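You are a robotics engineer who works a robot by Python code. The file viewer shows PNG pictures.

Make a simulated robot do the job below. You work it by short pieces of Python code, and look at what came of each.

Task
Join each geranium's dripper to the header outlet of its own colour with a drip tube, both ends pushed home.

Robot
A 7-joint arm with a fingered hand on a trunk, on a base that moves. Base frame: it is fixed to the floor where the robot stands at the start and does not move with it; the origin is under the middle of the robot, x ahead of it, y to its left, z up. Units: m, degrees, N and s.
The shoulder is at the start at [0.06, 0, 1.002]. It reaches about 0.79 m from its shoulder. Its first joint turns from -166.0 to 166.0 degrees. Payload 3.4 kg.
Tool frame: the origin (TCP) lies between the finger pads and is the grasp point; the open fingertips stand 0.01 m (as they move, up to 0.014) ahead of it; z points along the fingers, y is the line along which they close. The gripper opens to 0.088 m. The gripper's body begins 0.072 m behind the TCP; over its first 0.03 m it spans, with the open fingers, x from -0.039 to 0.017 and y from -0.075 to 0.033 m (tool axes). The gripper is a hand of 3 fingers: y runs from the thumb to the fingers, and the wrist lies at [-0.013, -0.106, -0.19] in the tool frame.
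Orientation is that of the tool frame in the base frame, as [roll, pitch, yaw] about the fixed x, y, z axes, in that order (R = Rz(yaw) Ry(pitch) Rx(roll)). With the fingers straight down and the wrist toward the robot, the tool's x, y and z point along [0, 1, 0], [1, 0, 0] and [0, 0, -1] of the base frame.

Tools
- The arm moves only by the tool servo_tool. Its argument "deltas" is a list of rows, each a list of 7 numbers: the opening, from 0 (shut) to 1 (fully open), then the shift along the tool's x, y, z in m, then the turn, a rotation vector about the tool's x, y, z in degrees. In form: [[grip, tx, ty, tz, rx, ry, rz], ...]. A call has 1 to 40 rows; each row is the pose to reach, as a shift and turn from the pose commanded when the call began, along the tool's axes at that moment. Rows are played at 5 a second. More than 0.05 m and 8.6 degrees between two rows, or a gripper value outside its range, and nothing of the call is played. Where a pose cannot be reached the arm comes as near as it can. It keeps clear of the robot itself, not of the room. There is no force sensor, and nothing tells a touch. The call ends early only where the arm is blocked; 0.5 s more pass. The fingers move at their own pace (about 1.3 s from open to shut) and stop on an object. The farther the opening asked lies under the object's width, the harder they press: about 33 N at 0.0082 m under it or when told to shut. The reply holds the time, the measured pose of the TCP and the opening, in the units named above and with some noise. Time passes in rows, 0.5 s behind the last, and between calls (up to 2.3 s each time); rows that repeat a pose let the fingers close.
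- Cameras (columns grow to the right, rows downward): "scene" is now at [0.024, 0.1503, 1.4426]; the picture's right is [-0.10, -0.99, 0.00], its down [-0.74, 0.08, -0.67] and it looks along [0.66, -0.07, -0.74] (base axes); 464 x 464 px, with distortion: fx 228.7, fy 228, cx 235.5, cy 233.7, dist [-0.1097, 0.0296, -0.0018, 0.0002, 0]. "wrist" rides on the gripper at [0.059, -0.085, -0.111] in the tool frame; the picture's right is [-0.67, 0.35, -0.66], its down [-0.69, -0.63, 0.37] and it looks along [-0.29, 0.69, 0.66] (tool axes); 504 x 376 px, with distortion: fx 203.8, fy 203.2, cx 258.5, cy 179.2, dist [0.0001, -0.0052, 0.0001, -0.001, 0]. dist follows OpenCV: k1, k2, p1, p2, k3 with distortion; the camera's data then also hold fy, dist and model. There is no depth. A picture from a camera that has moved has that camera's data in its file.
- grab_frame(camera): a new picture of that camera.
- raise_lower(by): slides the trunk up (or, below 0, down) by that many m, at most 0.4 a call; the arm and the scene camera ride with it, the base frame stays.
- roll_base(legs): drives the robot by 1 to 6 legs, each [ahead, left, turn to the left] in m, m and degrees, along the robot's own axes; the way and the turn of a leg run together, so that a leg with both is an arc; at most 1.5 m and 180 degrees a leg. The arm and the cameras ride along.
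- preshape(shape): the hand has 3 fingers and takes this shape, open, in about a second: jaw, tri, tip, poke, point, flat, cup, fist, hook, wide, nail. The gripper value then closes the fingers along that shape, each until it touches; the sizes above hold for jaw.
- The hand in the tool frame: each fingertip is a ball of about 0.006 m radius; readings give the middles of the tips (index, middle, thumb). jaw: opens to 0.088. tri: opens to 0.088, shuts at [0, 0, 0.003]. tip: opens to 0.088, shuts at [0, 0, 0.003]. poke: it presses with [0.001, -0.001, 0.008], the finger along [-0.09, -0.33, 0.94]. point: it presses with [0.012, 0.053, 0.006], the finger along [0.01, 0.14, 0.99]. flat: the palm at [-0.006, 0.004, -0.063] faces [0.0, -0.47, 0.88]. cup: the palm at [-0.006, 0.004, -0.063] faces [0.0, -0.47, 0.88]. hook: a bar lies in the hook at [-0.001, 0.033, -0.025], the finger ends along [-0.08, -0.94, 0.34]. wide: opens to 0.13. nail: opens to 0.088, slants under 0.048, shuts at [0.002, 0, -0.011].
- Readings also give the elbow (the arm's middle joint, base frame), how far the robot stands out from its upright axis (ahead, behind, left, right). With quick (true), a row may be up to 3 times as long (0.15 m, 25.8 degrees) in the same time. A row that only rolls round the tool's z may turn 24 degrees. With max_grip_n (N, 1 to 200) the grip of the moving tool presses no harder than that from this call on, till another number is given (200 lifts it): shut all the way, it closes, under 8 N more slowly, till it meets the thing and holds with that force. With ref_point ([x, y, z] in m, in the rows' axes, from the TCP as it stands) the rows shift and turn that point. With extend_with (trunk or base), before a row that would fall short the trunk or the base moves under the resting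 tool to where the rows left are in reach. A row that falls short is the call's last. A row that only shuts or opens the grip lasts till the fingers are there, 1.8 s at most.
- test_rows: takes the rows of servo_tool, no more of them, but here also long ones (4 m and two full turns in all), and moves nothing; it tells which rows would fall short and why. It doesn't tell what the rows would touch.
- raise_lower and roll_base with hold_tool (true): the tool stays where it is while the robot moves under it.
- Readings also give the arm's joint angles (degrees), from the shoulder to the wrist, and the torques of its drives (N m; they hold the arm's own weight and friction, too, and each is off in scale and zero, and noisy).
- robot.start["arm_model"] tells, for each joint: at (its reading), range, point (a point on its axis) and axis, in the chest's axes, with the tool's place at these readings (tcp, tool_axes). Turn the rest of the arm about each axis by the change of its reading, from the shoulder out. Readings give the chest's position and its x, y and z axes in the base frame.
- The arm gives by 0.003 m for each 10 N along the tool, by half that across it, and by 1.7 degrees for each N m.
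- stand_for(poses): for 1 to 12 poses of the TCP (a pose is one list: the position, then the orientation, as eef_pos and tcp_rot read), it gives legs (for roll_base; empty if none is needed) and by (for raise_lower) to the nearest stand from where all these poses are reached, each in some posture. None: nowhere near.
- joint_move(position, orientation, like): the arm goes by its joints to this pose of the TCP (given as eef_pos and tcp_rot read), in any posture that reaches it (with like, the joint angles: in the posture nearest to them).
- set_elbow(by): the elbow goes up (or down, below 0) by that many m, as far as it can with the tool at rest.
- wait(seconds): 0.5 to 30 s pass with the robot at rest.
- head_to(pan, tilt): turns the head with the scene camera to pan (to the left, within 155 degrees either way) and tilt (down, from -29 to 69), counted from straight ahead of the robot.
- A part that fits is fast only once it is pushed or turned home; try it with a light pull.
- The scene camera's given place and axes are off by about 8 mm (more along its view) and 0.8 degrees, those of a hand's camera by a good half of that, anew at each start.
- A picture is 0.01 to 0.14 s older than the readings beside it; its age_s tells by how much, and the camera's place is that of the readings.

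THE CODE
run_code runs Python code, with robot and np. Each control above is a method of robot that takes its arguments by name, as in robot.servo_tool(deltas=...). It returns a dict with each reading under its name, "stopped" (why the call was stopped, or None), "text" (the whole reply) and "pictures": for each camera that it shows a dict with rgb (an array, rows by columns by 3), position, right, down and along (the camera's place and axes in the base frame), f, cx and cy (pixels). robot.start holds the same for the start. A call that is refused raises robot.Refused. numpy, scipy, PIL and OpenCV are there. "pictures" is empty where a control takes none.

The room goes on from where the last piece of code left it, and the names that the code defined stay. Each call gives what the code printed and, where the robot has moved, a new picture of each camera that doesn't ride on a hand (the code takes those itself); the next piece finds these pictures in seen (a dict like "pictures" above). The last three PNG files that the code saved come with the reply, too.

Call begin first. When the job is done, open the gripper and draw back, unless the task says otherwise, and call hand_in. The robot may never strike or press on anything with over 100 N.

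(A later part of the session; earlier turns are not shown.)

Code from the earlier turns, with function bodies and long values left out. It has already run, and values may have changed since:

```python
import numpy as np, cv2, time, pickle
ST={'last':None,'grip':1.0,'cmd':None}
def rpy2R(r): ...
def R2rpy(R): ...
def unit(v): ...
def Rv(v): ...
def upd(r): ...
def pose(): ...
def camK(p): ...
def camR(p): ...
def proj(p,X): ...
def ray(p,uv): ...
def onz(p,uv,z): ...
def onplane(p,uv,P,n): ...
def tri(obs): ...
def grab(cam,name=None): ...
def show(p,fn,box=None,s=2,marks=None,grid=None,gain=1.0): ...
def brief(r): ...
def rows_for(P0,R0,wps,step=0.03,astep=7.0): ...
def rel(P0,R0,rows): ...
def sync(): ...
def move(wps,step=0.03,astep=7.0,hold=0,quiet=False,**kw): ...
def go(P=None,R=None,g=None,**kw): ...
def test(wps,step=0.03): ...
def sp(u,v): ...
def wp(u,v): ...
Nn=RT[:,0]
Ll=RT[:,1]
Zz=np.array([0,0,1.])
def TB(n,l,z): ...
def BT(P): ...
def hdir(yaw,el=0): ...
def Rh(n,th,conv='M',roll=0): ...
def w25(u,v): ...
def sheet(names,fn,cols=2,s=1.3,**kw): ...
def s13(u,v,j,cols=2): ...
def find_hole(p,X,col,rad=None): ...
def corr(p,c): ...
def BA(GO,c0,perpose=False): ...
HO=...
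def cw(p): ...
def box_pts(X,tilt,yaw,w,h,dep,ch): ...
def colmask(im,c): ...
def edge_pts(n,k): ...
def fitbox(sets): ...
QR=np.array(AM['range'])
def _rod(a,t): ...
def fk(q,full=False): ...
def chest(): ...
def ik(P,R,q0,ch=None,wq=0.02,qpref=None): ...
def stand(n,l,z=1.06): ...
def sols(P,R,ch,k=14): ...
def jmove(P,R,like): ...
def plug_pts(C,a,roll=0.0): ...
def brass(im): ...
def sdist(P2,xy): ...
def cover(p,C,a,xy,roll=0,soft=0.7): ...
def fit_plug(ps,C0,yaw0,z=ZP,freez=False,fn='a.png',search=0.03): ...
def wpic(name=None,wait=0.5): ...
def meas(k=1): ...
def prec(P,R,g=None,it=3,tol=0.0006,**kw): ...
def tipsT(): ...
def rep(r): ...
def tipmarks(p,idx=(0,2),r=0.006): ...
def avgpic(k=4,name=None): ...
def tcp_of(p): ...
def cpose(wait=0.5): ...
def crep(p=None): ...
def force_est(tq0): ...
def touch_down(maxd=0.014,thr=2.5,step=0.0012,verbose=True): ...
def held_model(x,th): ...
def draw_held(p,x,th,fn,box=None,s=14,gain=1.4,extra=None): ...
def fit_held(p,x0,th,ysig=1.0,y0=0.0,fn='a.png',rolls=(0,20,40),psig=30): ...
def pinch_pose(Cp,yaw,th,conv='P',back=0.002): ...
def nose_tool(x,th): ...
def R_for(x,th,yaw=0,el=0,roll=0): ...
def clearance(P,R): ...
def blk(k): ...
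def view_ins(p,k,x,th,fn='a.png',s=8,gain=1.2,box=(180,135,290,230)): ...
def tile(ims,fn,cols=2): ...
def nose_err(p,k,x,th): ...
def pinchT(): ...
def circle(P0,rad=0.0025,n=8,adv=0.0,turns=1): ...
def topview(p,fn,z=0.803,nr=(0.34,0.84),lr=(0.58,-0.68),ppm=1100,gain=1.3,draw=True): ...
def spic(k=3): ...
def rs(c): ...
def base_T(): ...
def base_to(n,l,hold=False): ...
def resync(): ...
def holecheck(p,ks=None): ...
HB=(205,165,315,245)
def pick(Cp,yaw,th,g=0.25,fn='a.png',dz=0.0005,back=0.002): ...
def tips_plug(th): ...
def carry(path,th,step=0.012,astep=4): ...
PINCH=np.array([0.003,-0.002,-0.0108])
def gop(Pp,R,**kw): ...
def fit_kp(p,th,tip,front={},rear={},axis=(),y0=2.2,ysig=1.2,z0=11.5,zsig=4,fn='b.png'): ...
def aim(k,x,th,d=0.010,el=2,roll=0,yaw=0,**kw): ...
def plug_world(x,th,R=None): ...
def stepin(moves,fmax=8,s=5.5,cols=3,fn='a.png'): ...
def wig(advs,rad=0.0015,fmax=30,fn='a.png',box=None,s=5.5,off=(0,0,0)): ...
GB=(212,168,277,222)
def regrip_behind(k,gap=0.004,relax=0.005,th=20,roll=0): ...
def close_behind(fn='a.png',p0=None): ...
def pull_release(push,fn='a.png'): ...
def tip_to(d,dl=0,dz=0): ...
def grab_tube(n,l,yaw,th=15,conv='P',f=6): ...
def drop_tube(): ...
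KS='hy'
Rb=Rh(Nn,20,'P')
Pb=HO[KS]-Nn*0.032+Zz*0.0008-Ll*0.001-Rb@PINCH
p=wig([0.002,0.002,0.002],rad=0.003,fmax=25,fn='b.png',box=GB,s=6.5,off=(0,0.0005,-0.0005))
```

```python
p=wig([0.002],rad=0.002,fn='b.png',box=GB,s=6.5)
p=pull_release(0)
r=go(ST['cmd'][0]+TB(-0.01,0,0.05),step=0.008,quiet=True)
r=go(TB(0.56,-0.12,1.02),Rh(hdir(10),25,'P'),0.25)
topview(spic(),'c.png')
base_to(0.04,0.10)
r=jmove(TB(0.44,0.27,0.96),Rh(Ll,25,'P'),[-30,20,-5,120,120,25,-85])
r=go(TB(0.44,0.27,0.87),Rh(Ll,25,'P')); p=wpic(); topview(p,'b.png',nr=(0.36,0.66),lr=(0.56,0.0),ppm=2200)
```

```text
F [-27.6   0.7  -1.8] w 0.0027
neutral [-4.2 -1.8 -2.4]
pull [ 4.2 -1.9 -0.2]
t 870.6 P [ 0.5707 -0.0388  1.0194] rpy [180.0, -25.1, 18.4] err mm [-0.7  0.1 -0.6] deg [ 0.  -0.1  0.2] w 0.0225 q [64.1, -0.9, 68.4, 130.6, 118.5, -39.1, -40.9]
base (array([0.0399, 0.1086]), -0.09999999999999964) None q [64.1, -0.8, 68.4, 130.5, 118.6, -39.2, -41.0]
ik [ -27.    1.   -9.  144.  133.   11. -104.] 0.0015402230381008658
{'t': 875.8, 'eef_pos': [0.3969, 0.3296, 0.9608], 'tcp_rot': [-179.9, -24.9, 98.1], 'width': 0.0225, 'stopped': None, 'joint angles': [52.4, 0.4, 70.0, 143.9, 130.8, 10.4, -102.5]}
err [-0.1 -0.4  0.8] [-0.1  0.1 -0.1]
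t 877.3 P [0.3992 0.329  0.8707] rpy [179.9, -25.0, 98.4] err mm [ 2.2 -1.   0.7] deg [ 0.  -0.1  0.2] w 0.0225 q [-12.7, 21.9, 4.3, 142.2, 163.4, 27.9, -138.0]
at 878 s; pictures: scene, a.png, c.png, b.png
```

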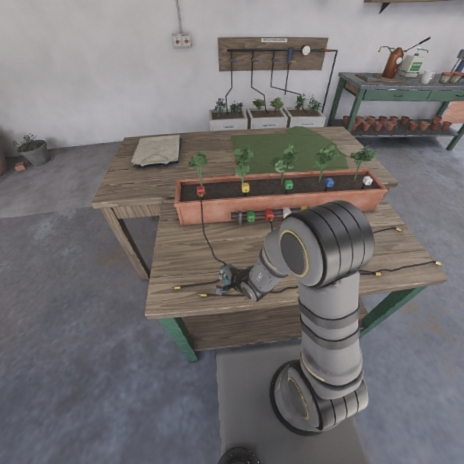

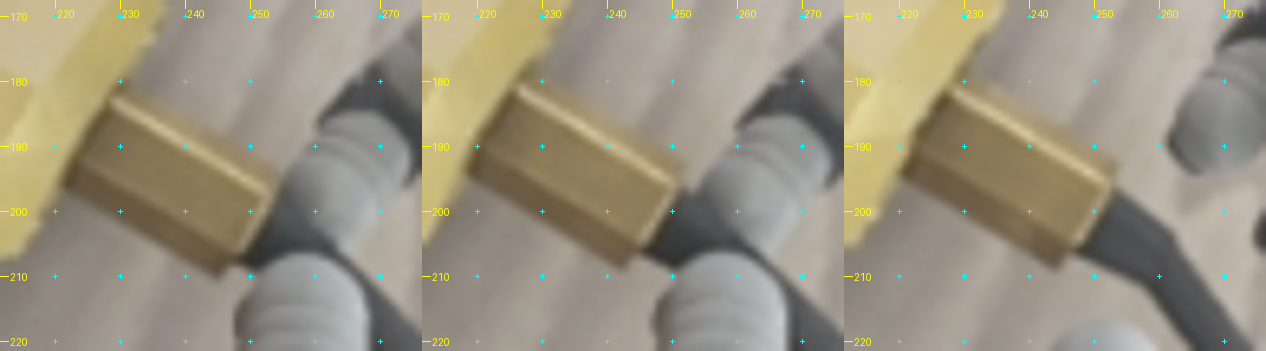

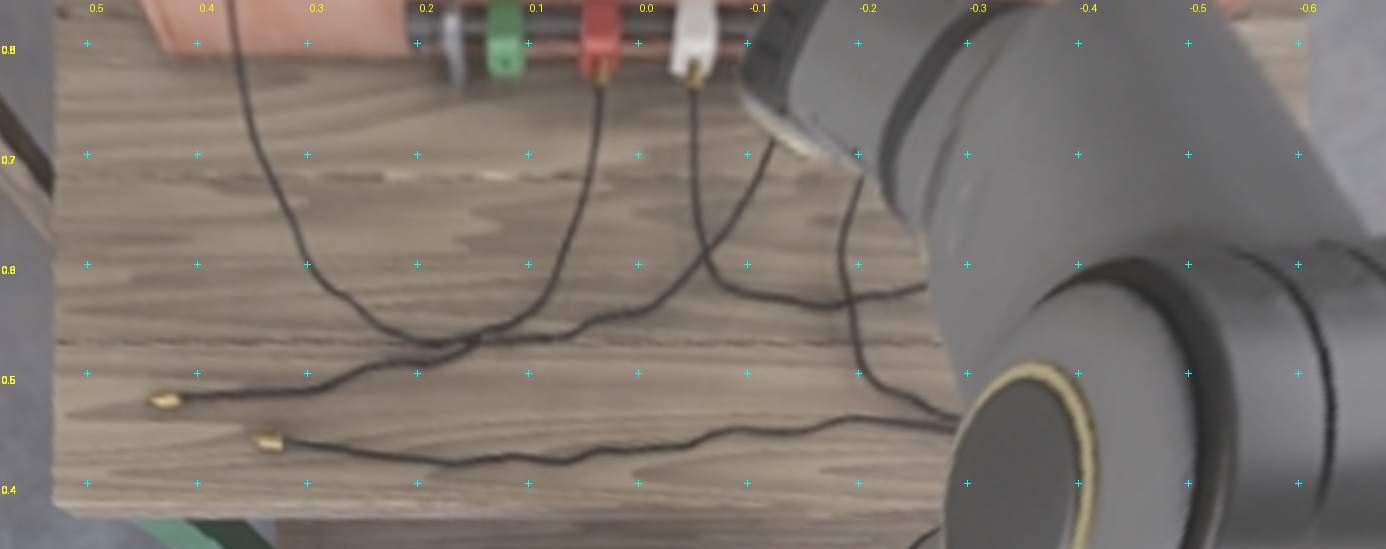

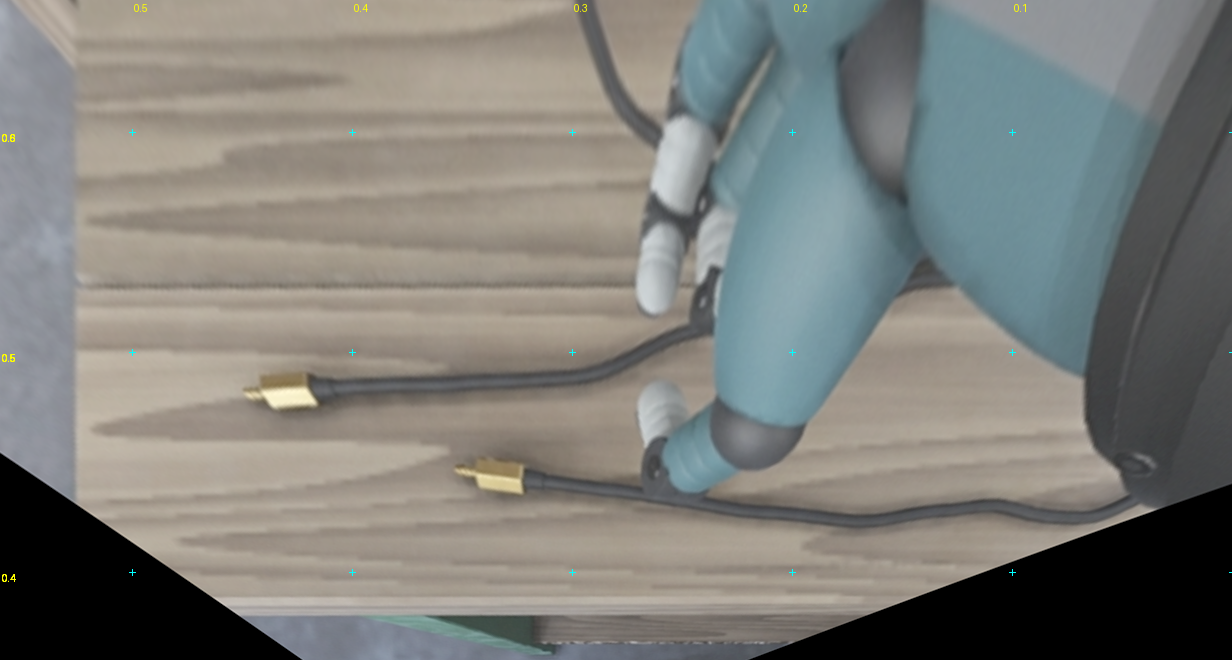

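```python
import inspect,glob
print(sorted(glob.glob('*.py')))
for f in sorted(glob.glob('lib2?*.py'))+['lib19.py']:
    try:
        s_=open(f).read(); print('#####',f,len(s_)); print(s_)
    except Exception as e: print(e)
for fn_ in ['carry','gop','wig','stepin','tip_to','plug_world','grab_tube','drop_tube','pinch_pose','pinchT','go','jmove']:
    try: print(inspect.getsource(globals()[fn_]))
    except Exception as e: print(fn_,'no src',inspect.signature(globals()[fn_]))
ps_=spic(); topview(ps_,'a.png'); show(ps_,'b.png',s=2)
```

```text
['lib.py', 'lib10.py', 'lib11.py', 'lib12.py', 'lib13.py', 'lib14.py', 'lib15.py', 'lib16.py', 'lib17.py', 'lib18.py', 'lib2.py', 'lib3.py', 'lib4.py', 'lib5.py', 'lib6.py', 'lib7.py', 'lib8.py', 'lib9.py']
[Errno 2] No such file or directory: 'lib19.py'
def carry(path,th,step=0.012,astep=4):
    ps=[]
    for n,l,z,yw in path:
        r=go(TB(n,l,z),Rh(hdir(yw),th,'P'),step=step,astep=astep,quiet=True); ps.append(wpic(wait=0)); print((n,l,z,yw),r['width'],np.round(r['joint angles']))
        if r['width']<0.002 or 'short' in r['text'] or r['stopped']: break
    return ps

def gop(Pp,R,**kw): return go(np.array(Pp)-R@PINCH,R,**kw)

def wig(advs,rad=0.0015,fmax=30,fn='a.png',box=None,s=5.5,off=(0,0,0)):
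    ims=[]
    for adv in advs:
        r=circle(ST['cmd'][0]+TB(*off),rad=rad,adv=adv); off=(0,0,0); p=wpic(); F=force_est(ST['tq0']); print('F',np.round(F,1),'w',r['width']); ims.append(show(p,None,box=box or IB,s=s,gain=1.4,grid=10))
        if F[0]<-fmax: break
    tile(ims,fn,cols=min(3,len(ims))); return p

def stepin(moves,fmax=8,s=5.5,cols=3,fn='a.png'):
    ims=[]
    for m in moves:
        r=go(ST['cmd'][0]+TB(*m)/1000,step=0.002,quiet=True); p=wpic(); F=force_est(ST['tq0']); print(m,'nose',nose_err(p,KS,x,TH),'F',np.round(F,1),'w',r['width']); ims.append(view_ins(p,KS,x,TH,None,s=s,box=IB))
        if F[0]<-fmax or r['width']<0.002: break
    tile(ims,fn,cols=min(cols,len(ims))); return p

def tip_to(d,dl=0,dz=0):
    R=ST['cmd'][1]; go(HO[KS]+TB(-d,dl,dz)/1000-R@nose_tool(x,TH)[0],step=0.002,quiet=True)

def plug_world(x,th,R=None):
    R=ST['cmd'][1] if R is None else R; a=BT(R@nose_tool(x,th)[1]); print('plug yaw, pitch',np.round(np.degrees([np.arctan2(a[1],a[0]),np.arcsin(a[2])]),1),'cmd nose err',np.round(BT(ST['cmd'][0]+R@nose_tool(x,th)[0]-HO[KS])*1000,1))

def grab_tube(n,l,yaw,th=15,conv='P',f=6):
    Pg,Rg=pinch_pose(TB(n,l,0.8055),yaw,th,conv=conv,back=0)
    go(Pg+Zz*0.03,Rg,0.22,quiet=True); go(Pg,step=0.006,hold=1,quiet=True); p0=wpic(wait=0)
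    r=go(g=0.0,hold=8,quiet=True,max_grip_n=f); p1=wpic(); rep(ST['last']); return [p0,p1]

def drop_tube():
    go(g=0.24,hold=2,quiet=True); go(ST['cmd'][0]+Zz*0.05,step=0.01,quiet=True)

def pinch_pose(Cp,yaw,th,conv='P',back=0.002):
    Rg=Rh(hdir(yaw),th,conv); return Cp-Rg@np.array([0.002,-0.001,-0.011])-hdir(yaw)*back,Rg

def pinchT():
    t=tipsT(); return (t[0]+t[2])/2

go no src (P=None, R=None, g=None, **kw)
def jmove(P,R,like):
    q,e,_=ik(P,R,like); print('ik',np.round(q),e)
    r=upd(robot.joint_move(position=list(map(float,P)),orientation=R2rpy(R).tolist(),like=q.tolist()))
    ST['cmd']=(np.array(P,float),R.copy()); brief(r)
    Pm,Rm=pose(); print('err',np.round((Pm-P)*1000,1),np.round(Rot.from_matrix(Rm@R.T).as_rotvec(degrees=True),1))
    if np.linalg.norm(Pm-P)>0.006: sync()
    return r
at 878 s; pictures: a.png, b.png
```

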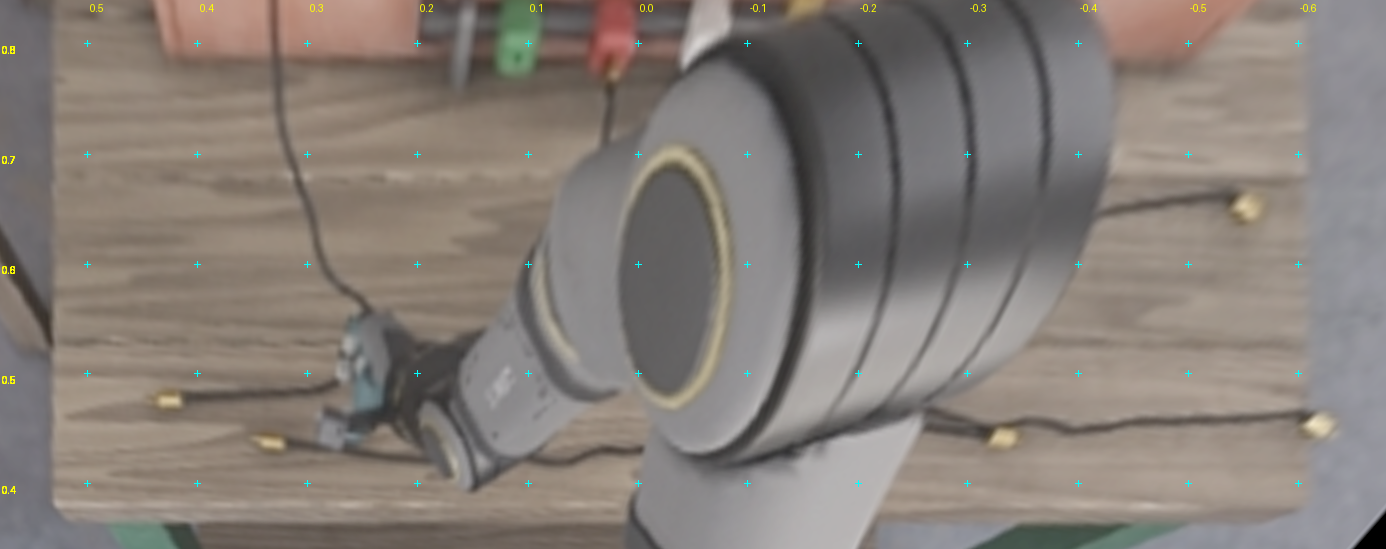

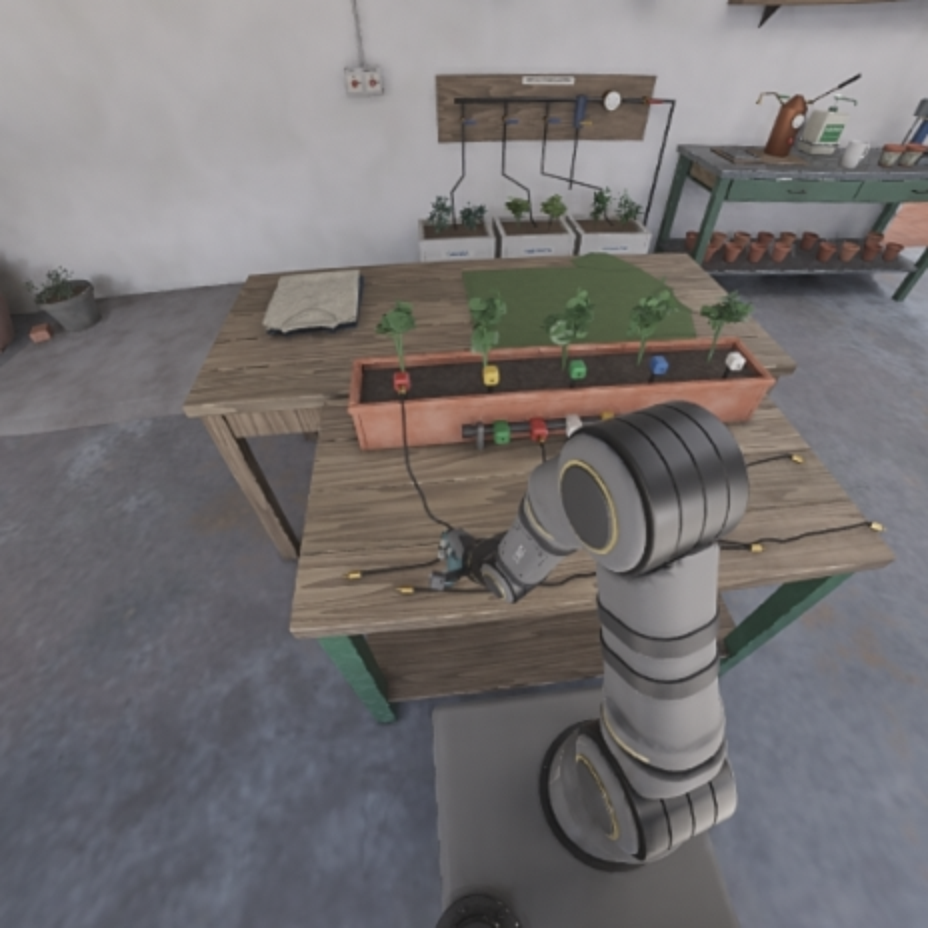

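```python
TH=25
Cp=TB(0.442,0.335,0.8055); yaw=85
print(test([(Cp-hdir(yaw)*0.035+Zz*0.04,Rh(hdir(yaw),TH,'P'))]) if False else '')
r=go(Cp-hdir(yaw)*0.035+Zz*0.04,Rh(hdir(yaw),TH,'P'),0.25,step=0.012)
p=wpic(); Cp,yaw=fit_plug(p,Cp,yaw,fn='a.png',search=0.02); show(p,'b.png',s=2)
```

```text
t 879.1 P [0.392  0.36   0.8468] rpy [180.0, -25.0, 93.0] err mm [0.3 0.3 1.3] deg [ 0.  -0.  -0.2] w 0.0225 q [-66.1, 36.4, -37.6, 139.5, 164.2, 34.3, -107.3]
plug [0.4417 0.3313 0.8055] yaw 80.9 cost 15.7
at 880 s; pictures: scene, a.png, b.png
```

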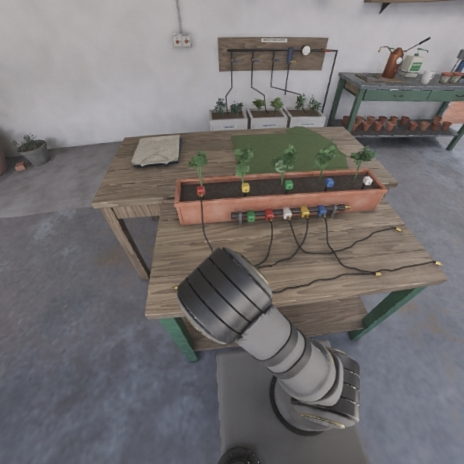

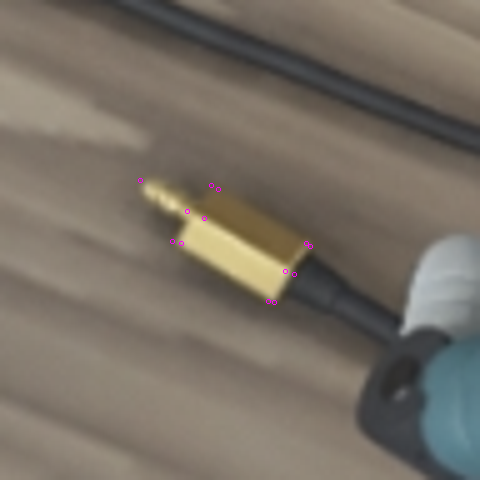

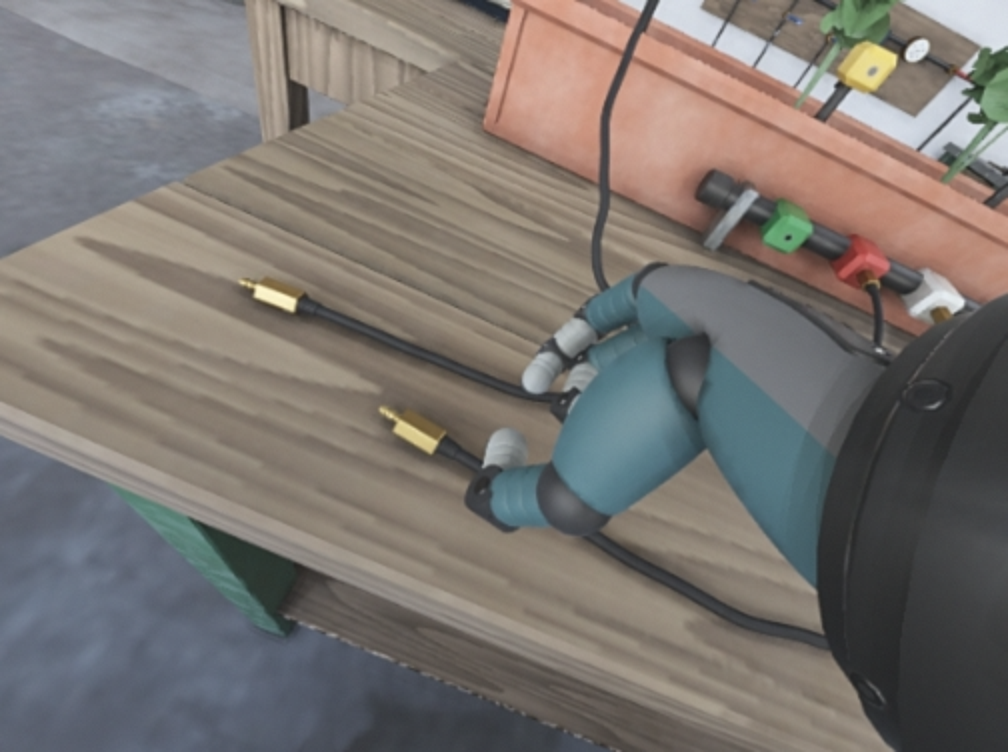

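```python
ps_=spic(); topview(ps_,'a.png')
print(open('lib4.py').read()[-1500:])
print(chest()[0], QR)
```

```text
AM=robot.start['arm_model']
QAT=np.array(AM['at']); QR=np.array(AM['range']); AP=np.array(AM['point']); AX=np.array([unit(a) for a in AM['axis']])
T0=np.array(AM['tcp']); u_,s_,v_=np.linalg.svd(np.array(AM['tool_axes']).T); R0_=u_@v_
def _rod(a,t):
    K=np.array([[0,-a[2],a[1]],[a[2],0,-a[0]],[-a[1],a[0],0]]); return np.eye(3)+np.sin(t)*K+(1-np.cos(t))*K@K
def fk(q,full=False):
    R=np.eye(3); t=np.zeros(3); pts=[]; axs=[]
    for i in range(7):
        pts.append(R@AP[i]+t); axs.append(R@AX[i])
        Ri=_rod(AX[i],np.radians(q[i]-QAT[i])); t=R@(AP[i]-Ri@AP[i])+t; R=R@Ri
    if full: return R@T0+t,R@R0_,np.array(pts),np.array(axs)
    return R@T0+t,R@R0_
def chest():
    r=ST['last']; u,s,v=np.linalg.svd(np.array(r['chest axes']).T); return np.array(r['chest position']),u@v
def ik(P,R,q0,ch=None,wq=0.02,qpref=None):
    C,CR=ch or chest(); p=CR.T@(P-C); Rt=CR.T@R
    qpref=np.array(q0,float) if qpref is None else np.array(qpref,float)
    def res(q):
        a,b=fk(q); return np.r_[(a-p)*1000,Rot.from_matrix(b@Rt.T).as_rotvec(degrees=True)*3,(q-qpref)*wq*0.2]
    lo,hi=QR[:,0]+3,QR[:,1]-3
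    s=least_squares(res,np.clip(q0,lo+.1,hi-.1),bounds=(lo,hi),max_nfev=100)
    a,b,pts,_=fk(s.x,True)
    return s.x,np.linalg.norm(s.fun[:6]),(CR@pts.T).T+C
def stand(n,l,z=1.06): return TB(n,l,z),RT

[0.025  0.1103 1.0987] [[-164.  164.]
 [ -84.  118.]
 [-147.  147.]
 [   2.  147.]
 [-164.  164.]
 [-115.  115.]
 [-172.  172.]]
at 880 s; pictures: a.png
```

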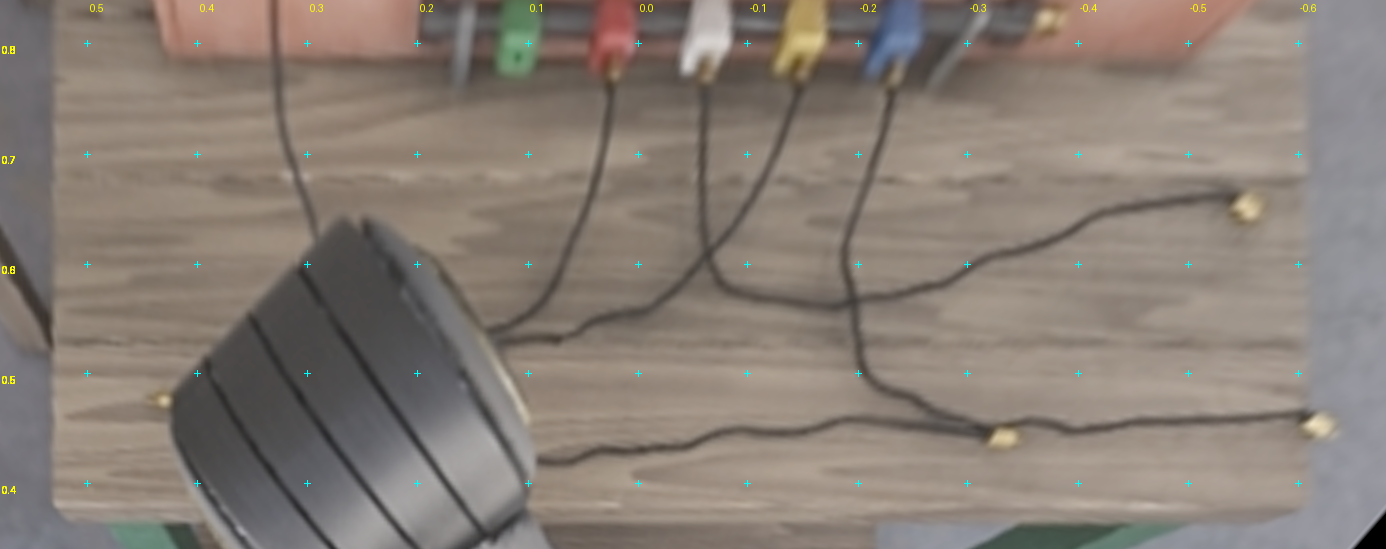

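```python
Pg,Rg=pinch_pose(Cp,yaw,TH,back=0.003)
for st in [(0.04,0.109,1.10),(0.0,0.1,1.10),(-0.03,0.1,1.06),(0.0,0.0,1.06),(0.04,0.0,1.06),(-0.05,0.15,1.06),(0.0,0.05,1.10)]:
    ch=stand(*st)
    q,e,_=ik(Pg,Rg,[-20,25,-5,120,120,30,-85],ch)
    q2,e2,_=ik(TB(0.58,0.15,0.84),Rh(hdir(30),TH,'P'),q,ch)
    print(st,np.round(q),round(e,1),np.round(q2),round(e2,1))
```

```text
(0.04, 0.109, 1.1) [-95.  73. -54. 131. 161.  40. -61.] 0.0 [-59.  57. -49. 114. 161.   2. -58.] 0.0
(0.0, 0.1, 1.1) [-79.  64. -47. 123. 161.  34. -76.] 0.0 [-51.  58. -44. 103. 161.  -4. -61.] 0.0
(-0.03, 0.1, 1.06) [-62.  47. -36. 120. 161.  24. -96.] 0.0 [-45.  53. -41.  97. 161. -11. -68.] 0.0
(0.0, 0.0, 1.06) [-83.  55. -42. 111. 161.  13. -77.] 0.0 [-59.  54. -42.  95. 161. -21. -58.] 0.0
(0.04, 0.0, 1.06) [-94.  56. -48. 118. 161.  15. -70.] 0.0 [-68.  52. -47. 105. 161. -18. -54.] 0.0
(-0.05, 0.15, 1.06) [ -45.   43.  -27.  121.  157.   27. -105.] 0.0 [-34.  53. -37.  94. 161.  -9. -75.] 0.0
(0.0, 0.05, 1.1) [-83.  64. -46. 116. 161.  26. -72.] 0.0 [-56.  60. -43.  99. 161. -11. -57.] 0.0
at 880 s; pictures: none, as the robot has not moved
```

```python
for st in [(0.0,0.2,1.06),(0.0,0.3,1.06),(-0.05,0.3,1.06),(0.0,0.4,1.06),(-0.05,0.4,1.06),(0.0,0.3,1.10),(-0.05,0.25,1.10),(-0.1,0.25,1.10),(-0.1,0.25,1.06)]:
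    ch=stand(*st)
    q,e,_=ik(Pg,Rg,[-20,25,-5,120,120,30,-85],ch)
    q2,e2,_=ik(TB(0.58,0.15,0.84),Rh(hdir(30),TH,'P'),q,ch)
    print(st,np.round(q),round(e,1),np.round(q2),round(e2,1))
```

```text
(0.0, 0.2, 1.06) [ -39.   37.  -26.  135.  159.   36. -116.] 0.0 [-35.  47. -42. 109. 161.   2. -79.] 0.0
(0.0, 0.3, 1.06) [ -16.   36.  -24.  135.  138.   42. -116.] 0.0 [-10.  44. -29. 105. 160.   6. -96.] 0.0
(-0.05, 0.3, 1.06) [ -14.   40.  -22.  124.  133.   37. -109.] 0.0 [ -3.  49. -22.  90. 153.  -2. -90.] 0.0
(0.0, 0.4, 1.06) [   3.   39.  -25.  128.  117.   47. -112.] 0.0 [ 19.  46. -11.  94. 134.   4. -88.] 0.0
(-0.05, 0.4, 1.06) [   3.   43.  -23.  117.  114.   43. -104.] 0.0 [ 25.  53.   0.  79. 136.  -6. -95.] 0.0
(0.0, 0.3, 1.1) [ -16.   47.  -23.  132.  144.   48. -119.] 0.0 [-12.  52. -31. 103. 161.  11. -92.] 0.0
(-0.05, 0.25, 1.1) [ -24.   49.  -22.  121.  148.   39. -112.] 0.0 [-17.  57. -31.  91. 161.   1. -85.] 0.0
(-0.1, 0.25, 1.1) [ -20.   53.  -20.  109.  140.   33. -105.] 0.0 [ -9.  63. -23.  74. 158.  -8. -86.] 0.0
(-0.1, 0.25, 1.06) [ -19.   45.  -19.  113.  134.   29. -101.] 0.0 [ -6.  56. -19.  76. 152. -12. -85.] 0.0
at 880 s; pictures: none, as the robot has not moved
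```

```python
go(ST['cmd'][0]+Zz*0.09,step=0.02)
base_to(-0.04,0.34)
r=upd(robot.raise_lower(by=-0.04)); resync(); print(chest()[0],BT(pose()[0]))
jmove(Cp-hdir(yaw)*0.035+Zz*0.09,Rh(hdir(yaw),TH,'P'),[-10,38,-20,125,125,40,-108])
r=go(Cp-hdir(yaw)*0.035+Zz*0.04,Rh(hdir(yaw),TH,'P'),0.25,step=0.012)
p=wpic(); holecheck(p); Cp,yaw=fit_plug(p,Cp,yaw,fn='a.png',search=0.02); show(p,'b.png',s=2)
```

```text
t 881.1 P [0.3908 0.3591 0.9352] rpy [-180.0, -25.1, 93.3] err mm [-0.9 -0.6 -0.3] deg [0.1 0.  0.1] w 0.0225 q [-90.7, 15.6, -64.9, 142.8, 147.2, 16.3, -99.2]
base (array([-0.0367,  0.3436]), -0.09999999999999964) None q [-90.7, 15.6, -64.9, 142.8, 147.3, 16.3, -99.2]
[-0.0881  0.3322  1.0583] [0.3579 0.5374 0.8972]
ik [ -8.  20. -31. 127.  96.  36. -85.] 0.0007600026589123761
{'t': 887.2, 'eef_pos': [0.3905, 0.3563, 0.8948], 'tcp_rot': [179.9, -24.9, 89.1], 'width': 0.0225, 'stopped': None, 'joint angles': [-7.7, 20.5, -31.3, 126.9, 95.4, 36.0, -84.7]}
err [ 1.1  0.4 -0.7] [-0.1 -0.1 -0.1]
t 888.9 P [0.3889 0.3559 0.8449] rpy [179.9, -24.9, 89.0] err mm [-0.5 -0.  -0.6] deg [-0.1 -0.1 -0.2] w 0.0225 q [-5.4, 30.5, -28.6, 126.3, 109.2, 39.8, -97.5]
hg [-1.4  2.3]; hw [-3.   5.2]; 
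plug [0.4414 0.3318 0.8055] yaw 81.3 cost 9.6
at 889 s; pictures: scene, a.png, b.png
```

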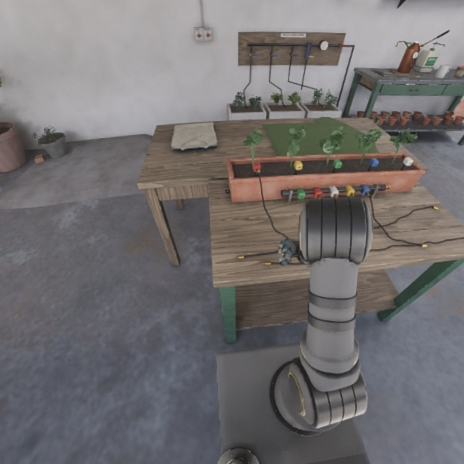

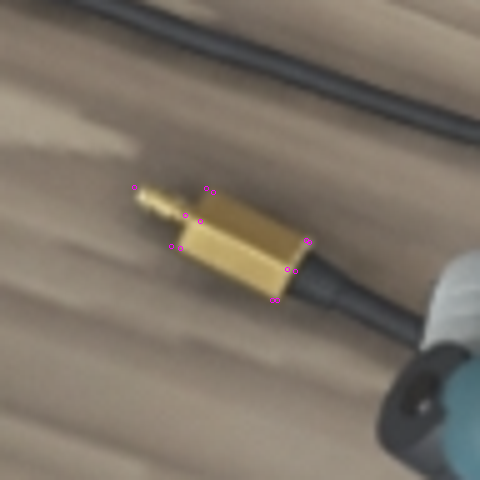

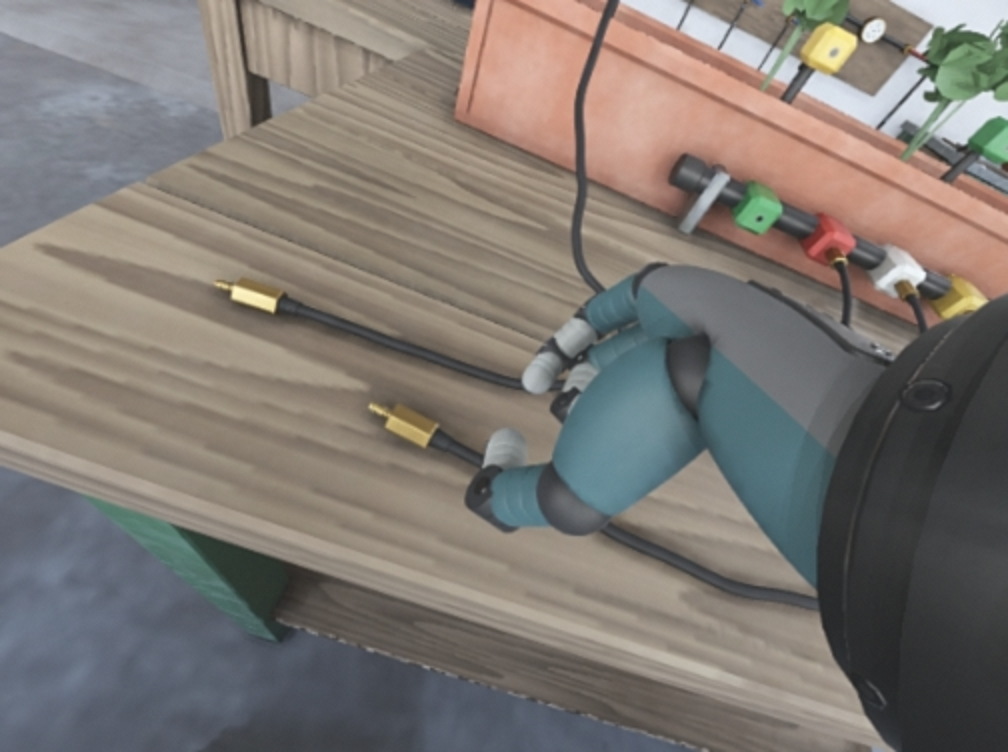

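```python
p=pick(Cp,yaw,TH,g=0.25,back=0.003,dz=0.001); tips_plug(TH)
```

```text
cmd [442.4 331.5 800.7] cam-cmd [-1.2 -0.8 -2. ] [-0.12 -0.11 -0.06] read-cmd [ 1.   0.2 -0.5] w 0.0225 tq [0.53, -10.33, -1.4, -3.64, 0.3, 0.53, -0.05]
cmd [442.4 331.5 795.7] cam-cmd [-2.   0.4 -0.6] [-0.14 -0.2  -0.16] read-cmd [-0.3 -0.5 -1. ] w 0.0225 tq [0.5, -10.08, -1.59, -3.15, 0.25, 0.45, -0.06]
[442.4 331.5 795.7] [442.1 331.  794.7] [[458.3, 326.4, 804.4], [424.0, 330.1, 805.4]] [[2.1, 16.7, -9.7], [1.2, -17.8, -11.3]] 0.0225 [-10.08, -3.15]
F [ 1.1  0.2 -0.2]
[442.4 331.5 795.7] [441.9 331.1 794.5] [[450.2, 328.7, 805.7], [429.1, 329.0, 806.5]] [[3.7, 8.5, -10.6], [1.5, -12.4, -12.6]] 0.0094 [-10.53, -2.82]
[442.4 331.5 798.7] [442.2 330.4 797.1] [[450.5, 328.0, 808.3], [429.4, 328.4, 809.1]] [[3.7, 8.5, -10.6], [1.5, -12.4, -12.6]] 0.0089 [-11.43, -3.68]
tips (nose,left,up) [[-1.1, -8.5, 11.2], [-4.0, 12.4, 12.1]] mid [-2.5  2.  11.6]
at 896 s; pictures: scene, a.png, c.png
```

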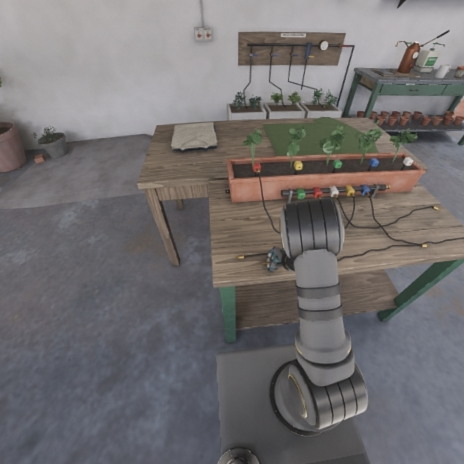

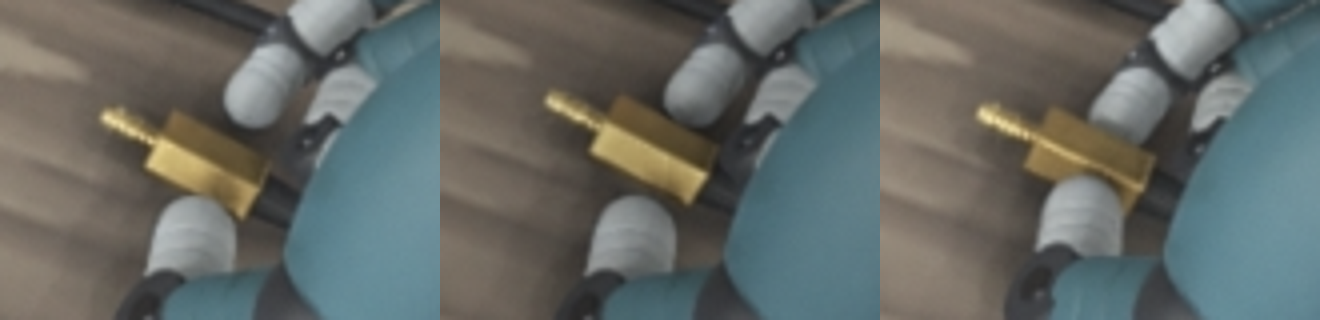

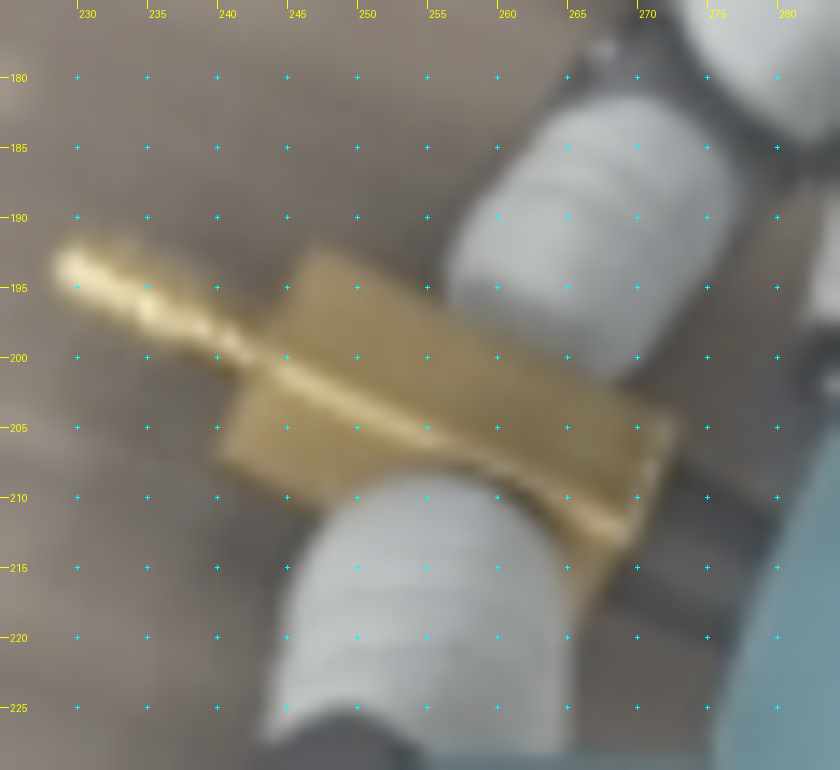

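```python
r=go(g=0.0,hold=3,quiet=True,max_grip_n=12); print(r['width'])
r=go(g=0.0,hold=3,quiet=True,max_grip_n=17); print(r['width'])
ps=[wpic(wait=0)]+carry([(0.45,0.32,0.82,78),(0.475,0.28,0.835,68),(0.51,0.215,0.845,50),(0.56,0.155,0.845,28)],TH)
tile([show(q,None,box=HB,s=4) for q in ps],'a.png',cols=3); show(ps[-1],'b.png',s=2)
```

```text
0.0075
0.0067
(0.45, 0.32, 0.82, 78) 0.0067 [  -8.   36.  -26.  125.  122.   38. -103.]
(0.475, 0.28, 0.835, 68) 0.0067 [ -6.  35. -26. 121. 122.  32. -95.]
(0.51, 0.215, 0.845, 50) 0.0067 [ -4.  38. -27. 113. 126.  21. -84.]
(0.56, 0.155, 0.845, 28) 0.0066 [ -1.  46. -24.  97. 132.   2. -71.]
at 905 s; pictures: scene, a.png, b.png
```

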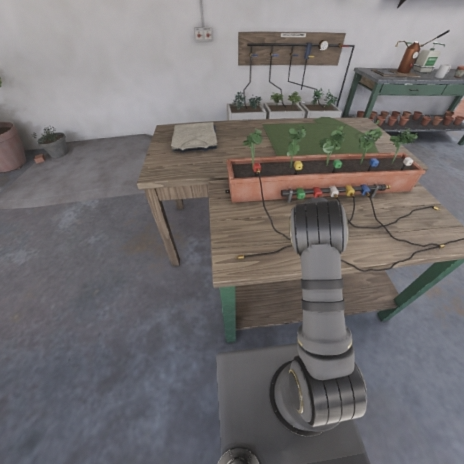

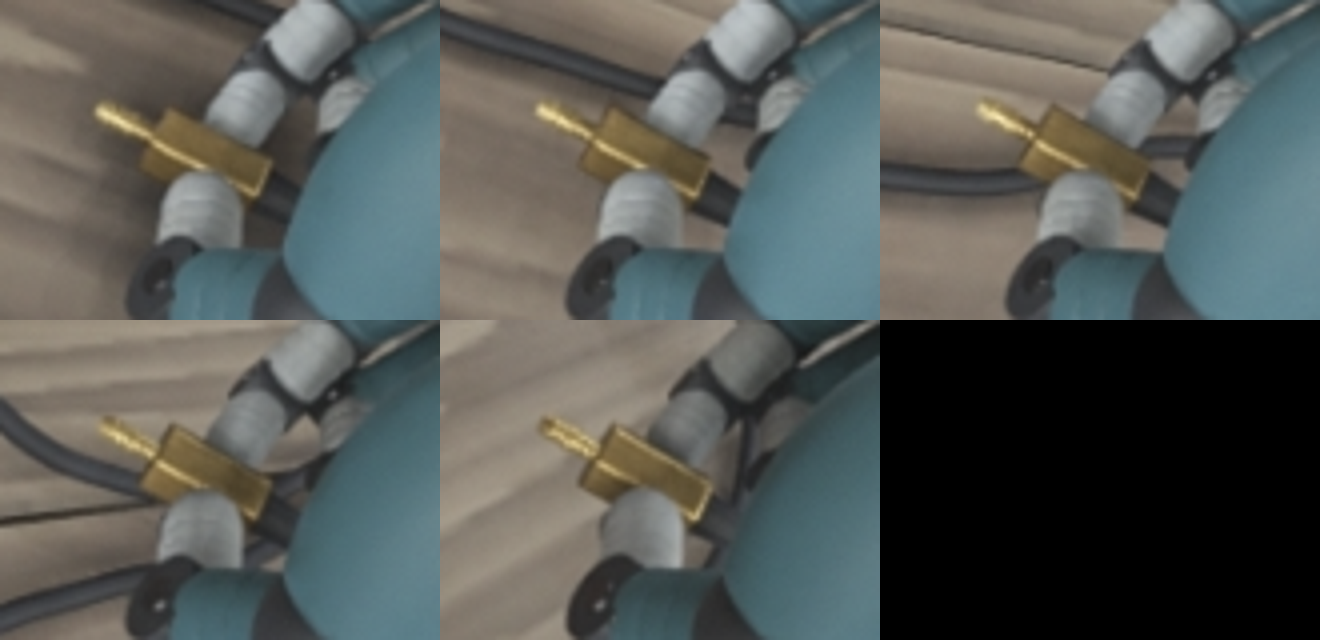

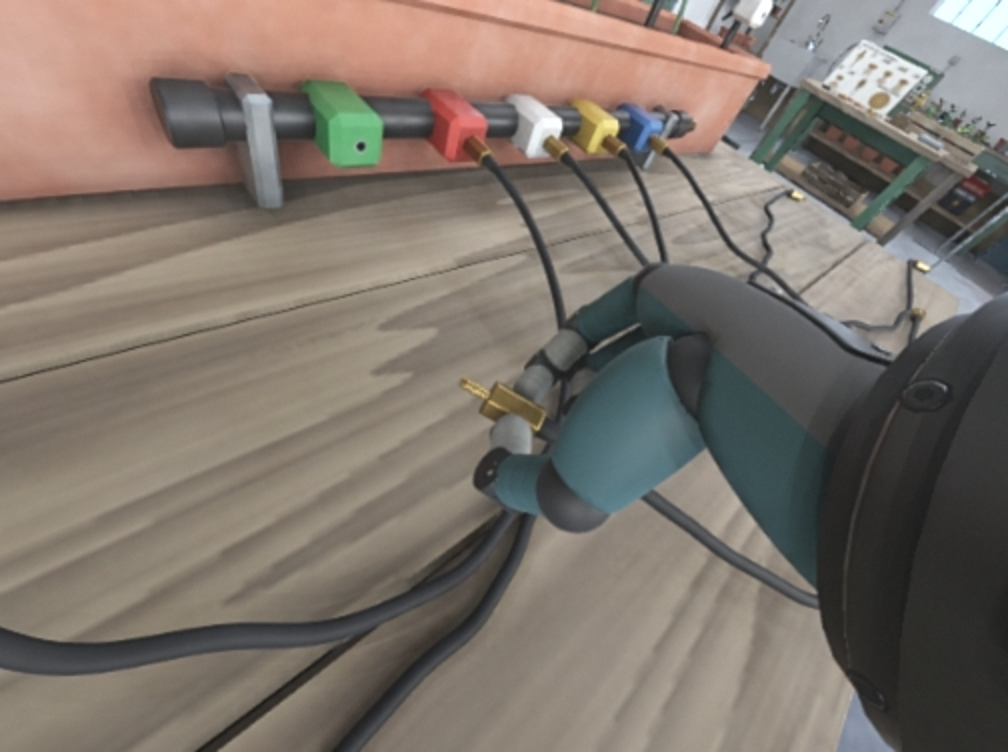

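```python
ps=carry([(0.60,0.135,0.843,16)],TH)
base_to(0.10,0.17,hold=True)
ps+=carry([(0.65,0.122,0.84,5),(0.693,0.119,0.838,0)],TH)
p=avgpic(3); holecheck(p,['hg']); tips_plug(TH)
show(p,'b.png',s=2); show(p,'c.png',box=(225,175,285,230),s=14,gain=1.5,grid=5)
```

```text
(0.6, 0.135, 0.843, 16) 0.0065 [  3.  54. -19.  80. 142. -14. -72.]
base (array([0.1026, 0.1702]), 0.10000000000000142) None q [-57.7, 45.3, -54.2, 123.8, 140.9, -5.5, -38.9]
(0.65, 0.122, 0.84, 5) 0.0056 [-40.  47. -39. 106. 142. -22. -38.]
(0.693, 0.119, 0.838, 0) 0.0056 [-28.  51. -28.  91. 142. -34. -39.]
hg [0.6 0.4]; 
tips (nose,left,up) [[-1.2, -8.5, 10.8], [-3.9, 12.0, 11.4]] mid [-2.5  1.8 11.1]
at 915 s; pictures: scene, b.png, c.png
```

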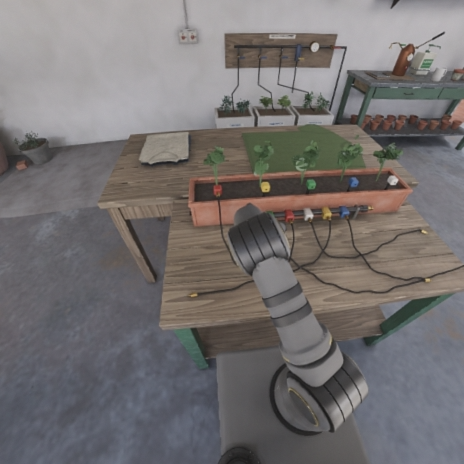

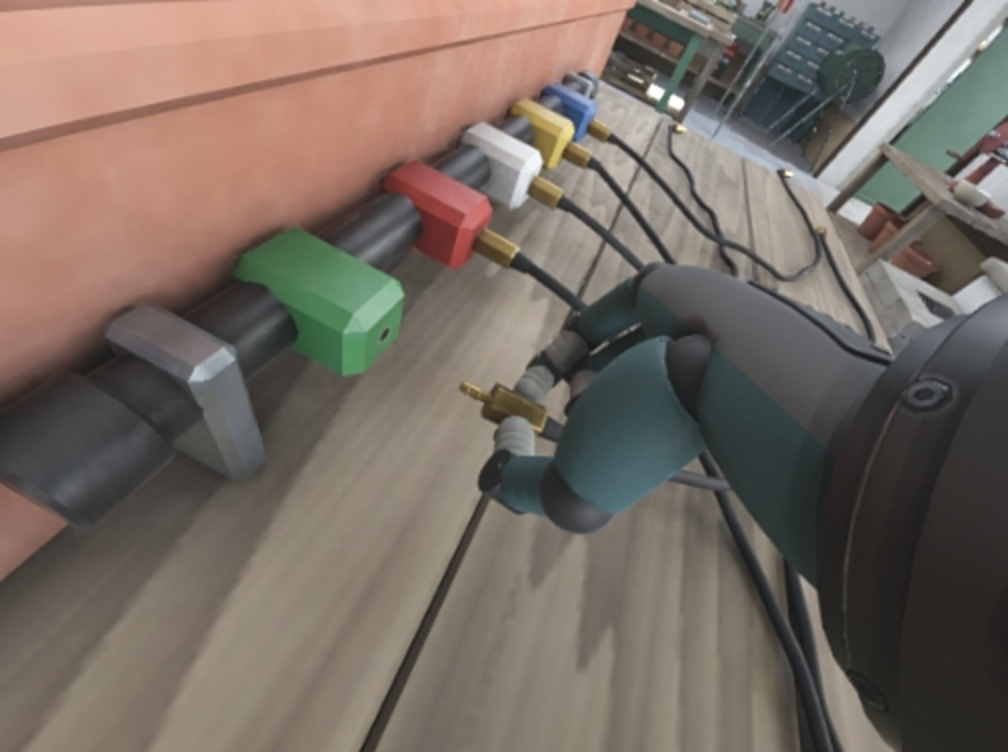

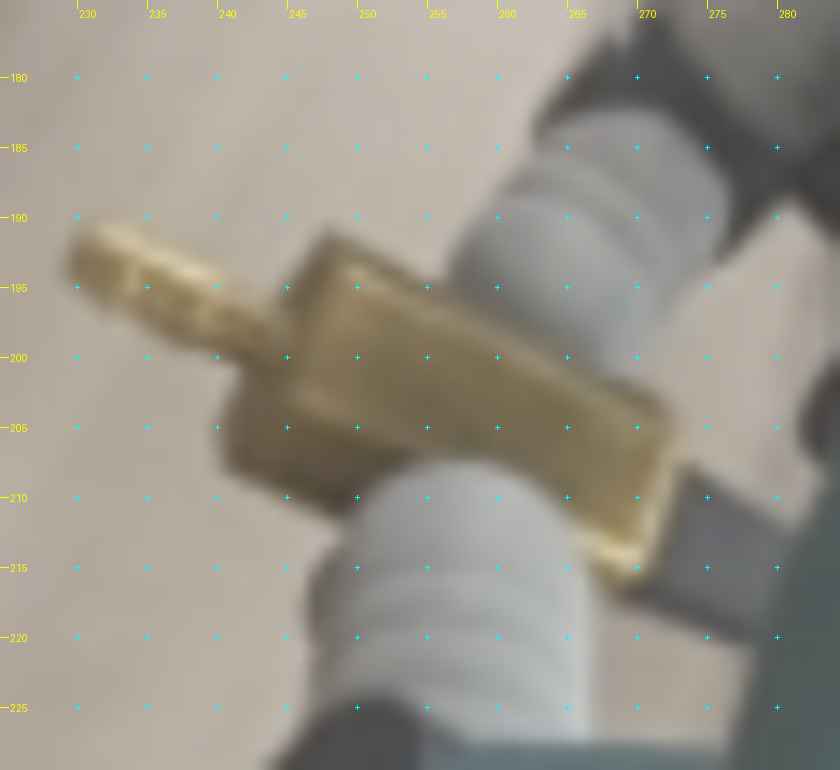

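```python
KS='hg'
x=fit_kp(p,TH,tip=(229.4,192.4),front={0:(248.1,190.8),1:(249,193.6),2:(245.4,203.2),3:(240.5,207.8)},rear={0:(272.2,203.2),1:(272.7,206.3),2:(269.6,215.2)},y0=1.8,z0=11.2,zsig=2,fn='b.png')
plug_world(x,TH)
p=aim(KS,x,TH,el=max(2,x[4]-6),d=0.008); plug_world(x,TH)
```

```text
held [  0.    2.2  10.8  11.3  11.9 -24.8] sd [0.2 0.7 0.9 1.5 1.9 2.7] cost 5.4
plug yaw, pitch [11.3 11.9] cmd nose err [-32.8   6.    3.1]
{'cam': [0.769, 0.201, 0.962], 'wrist': [0.683, 0.236, 1.013], 'body': [0.727, 0.139, 0.923]}
cmd [715.5 117.2 837.1] cam-cmd [-0.9 -0.4 -0. ] [0.24 0.12 0.01] read-cmd [0.7 0.  0.2] w 0.006 tq [0.49, -16.27, -1.64, -5.81, -0.48, -0.09, 0.03]
nose err [-8.9 -0.5 -0.1] [-14.1, 58.5, -11.5, 67.8, 142.6, -57.4, -42.7]
plug yaw, pitch [0.  5.9] cmd nose err [-8.  0.  0.]
at 918 s; pictures: scene, b.png, a.png
```

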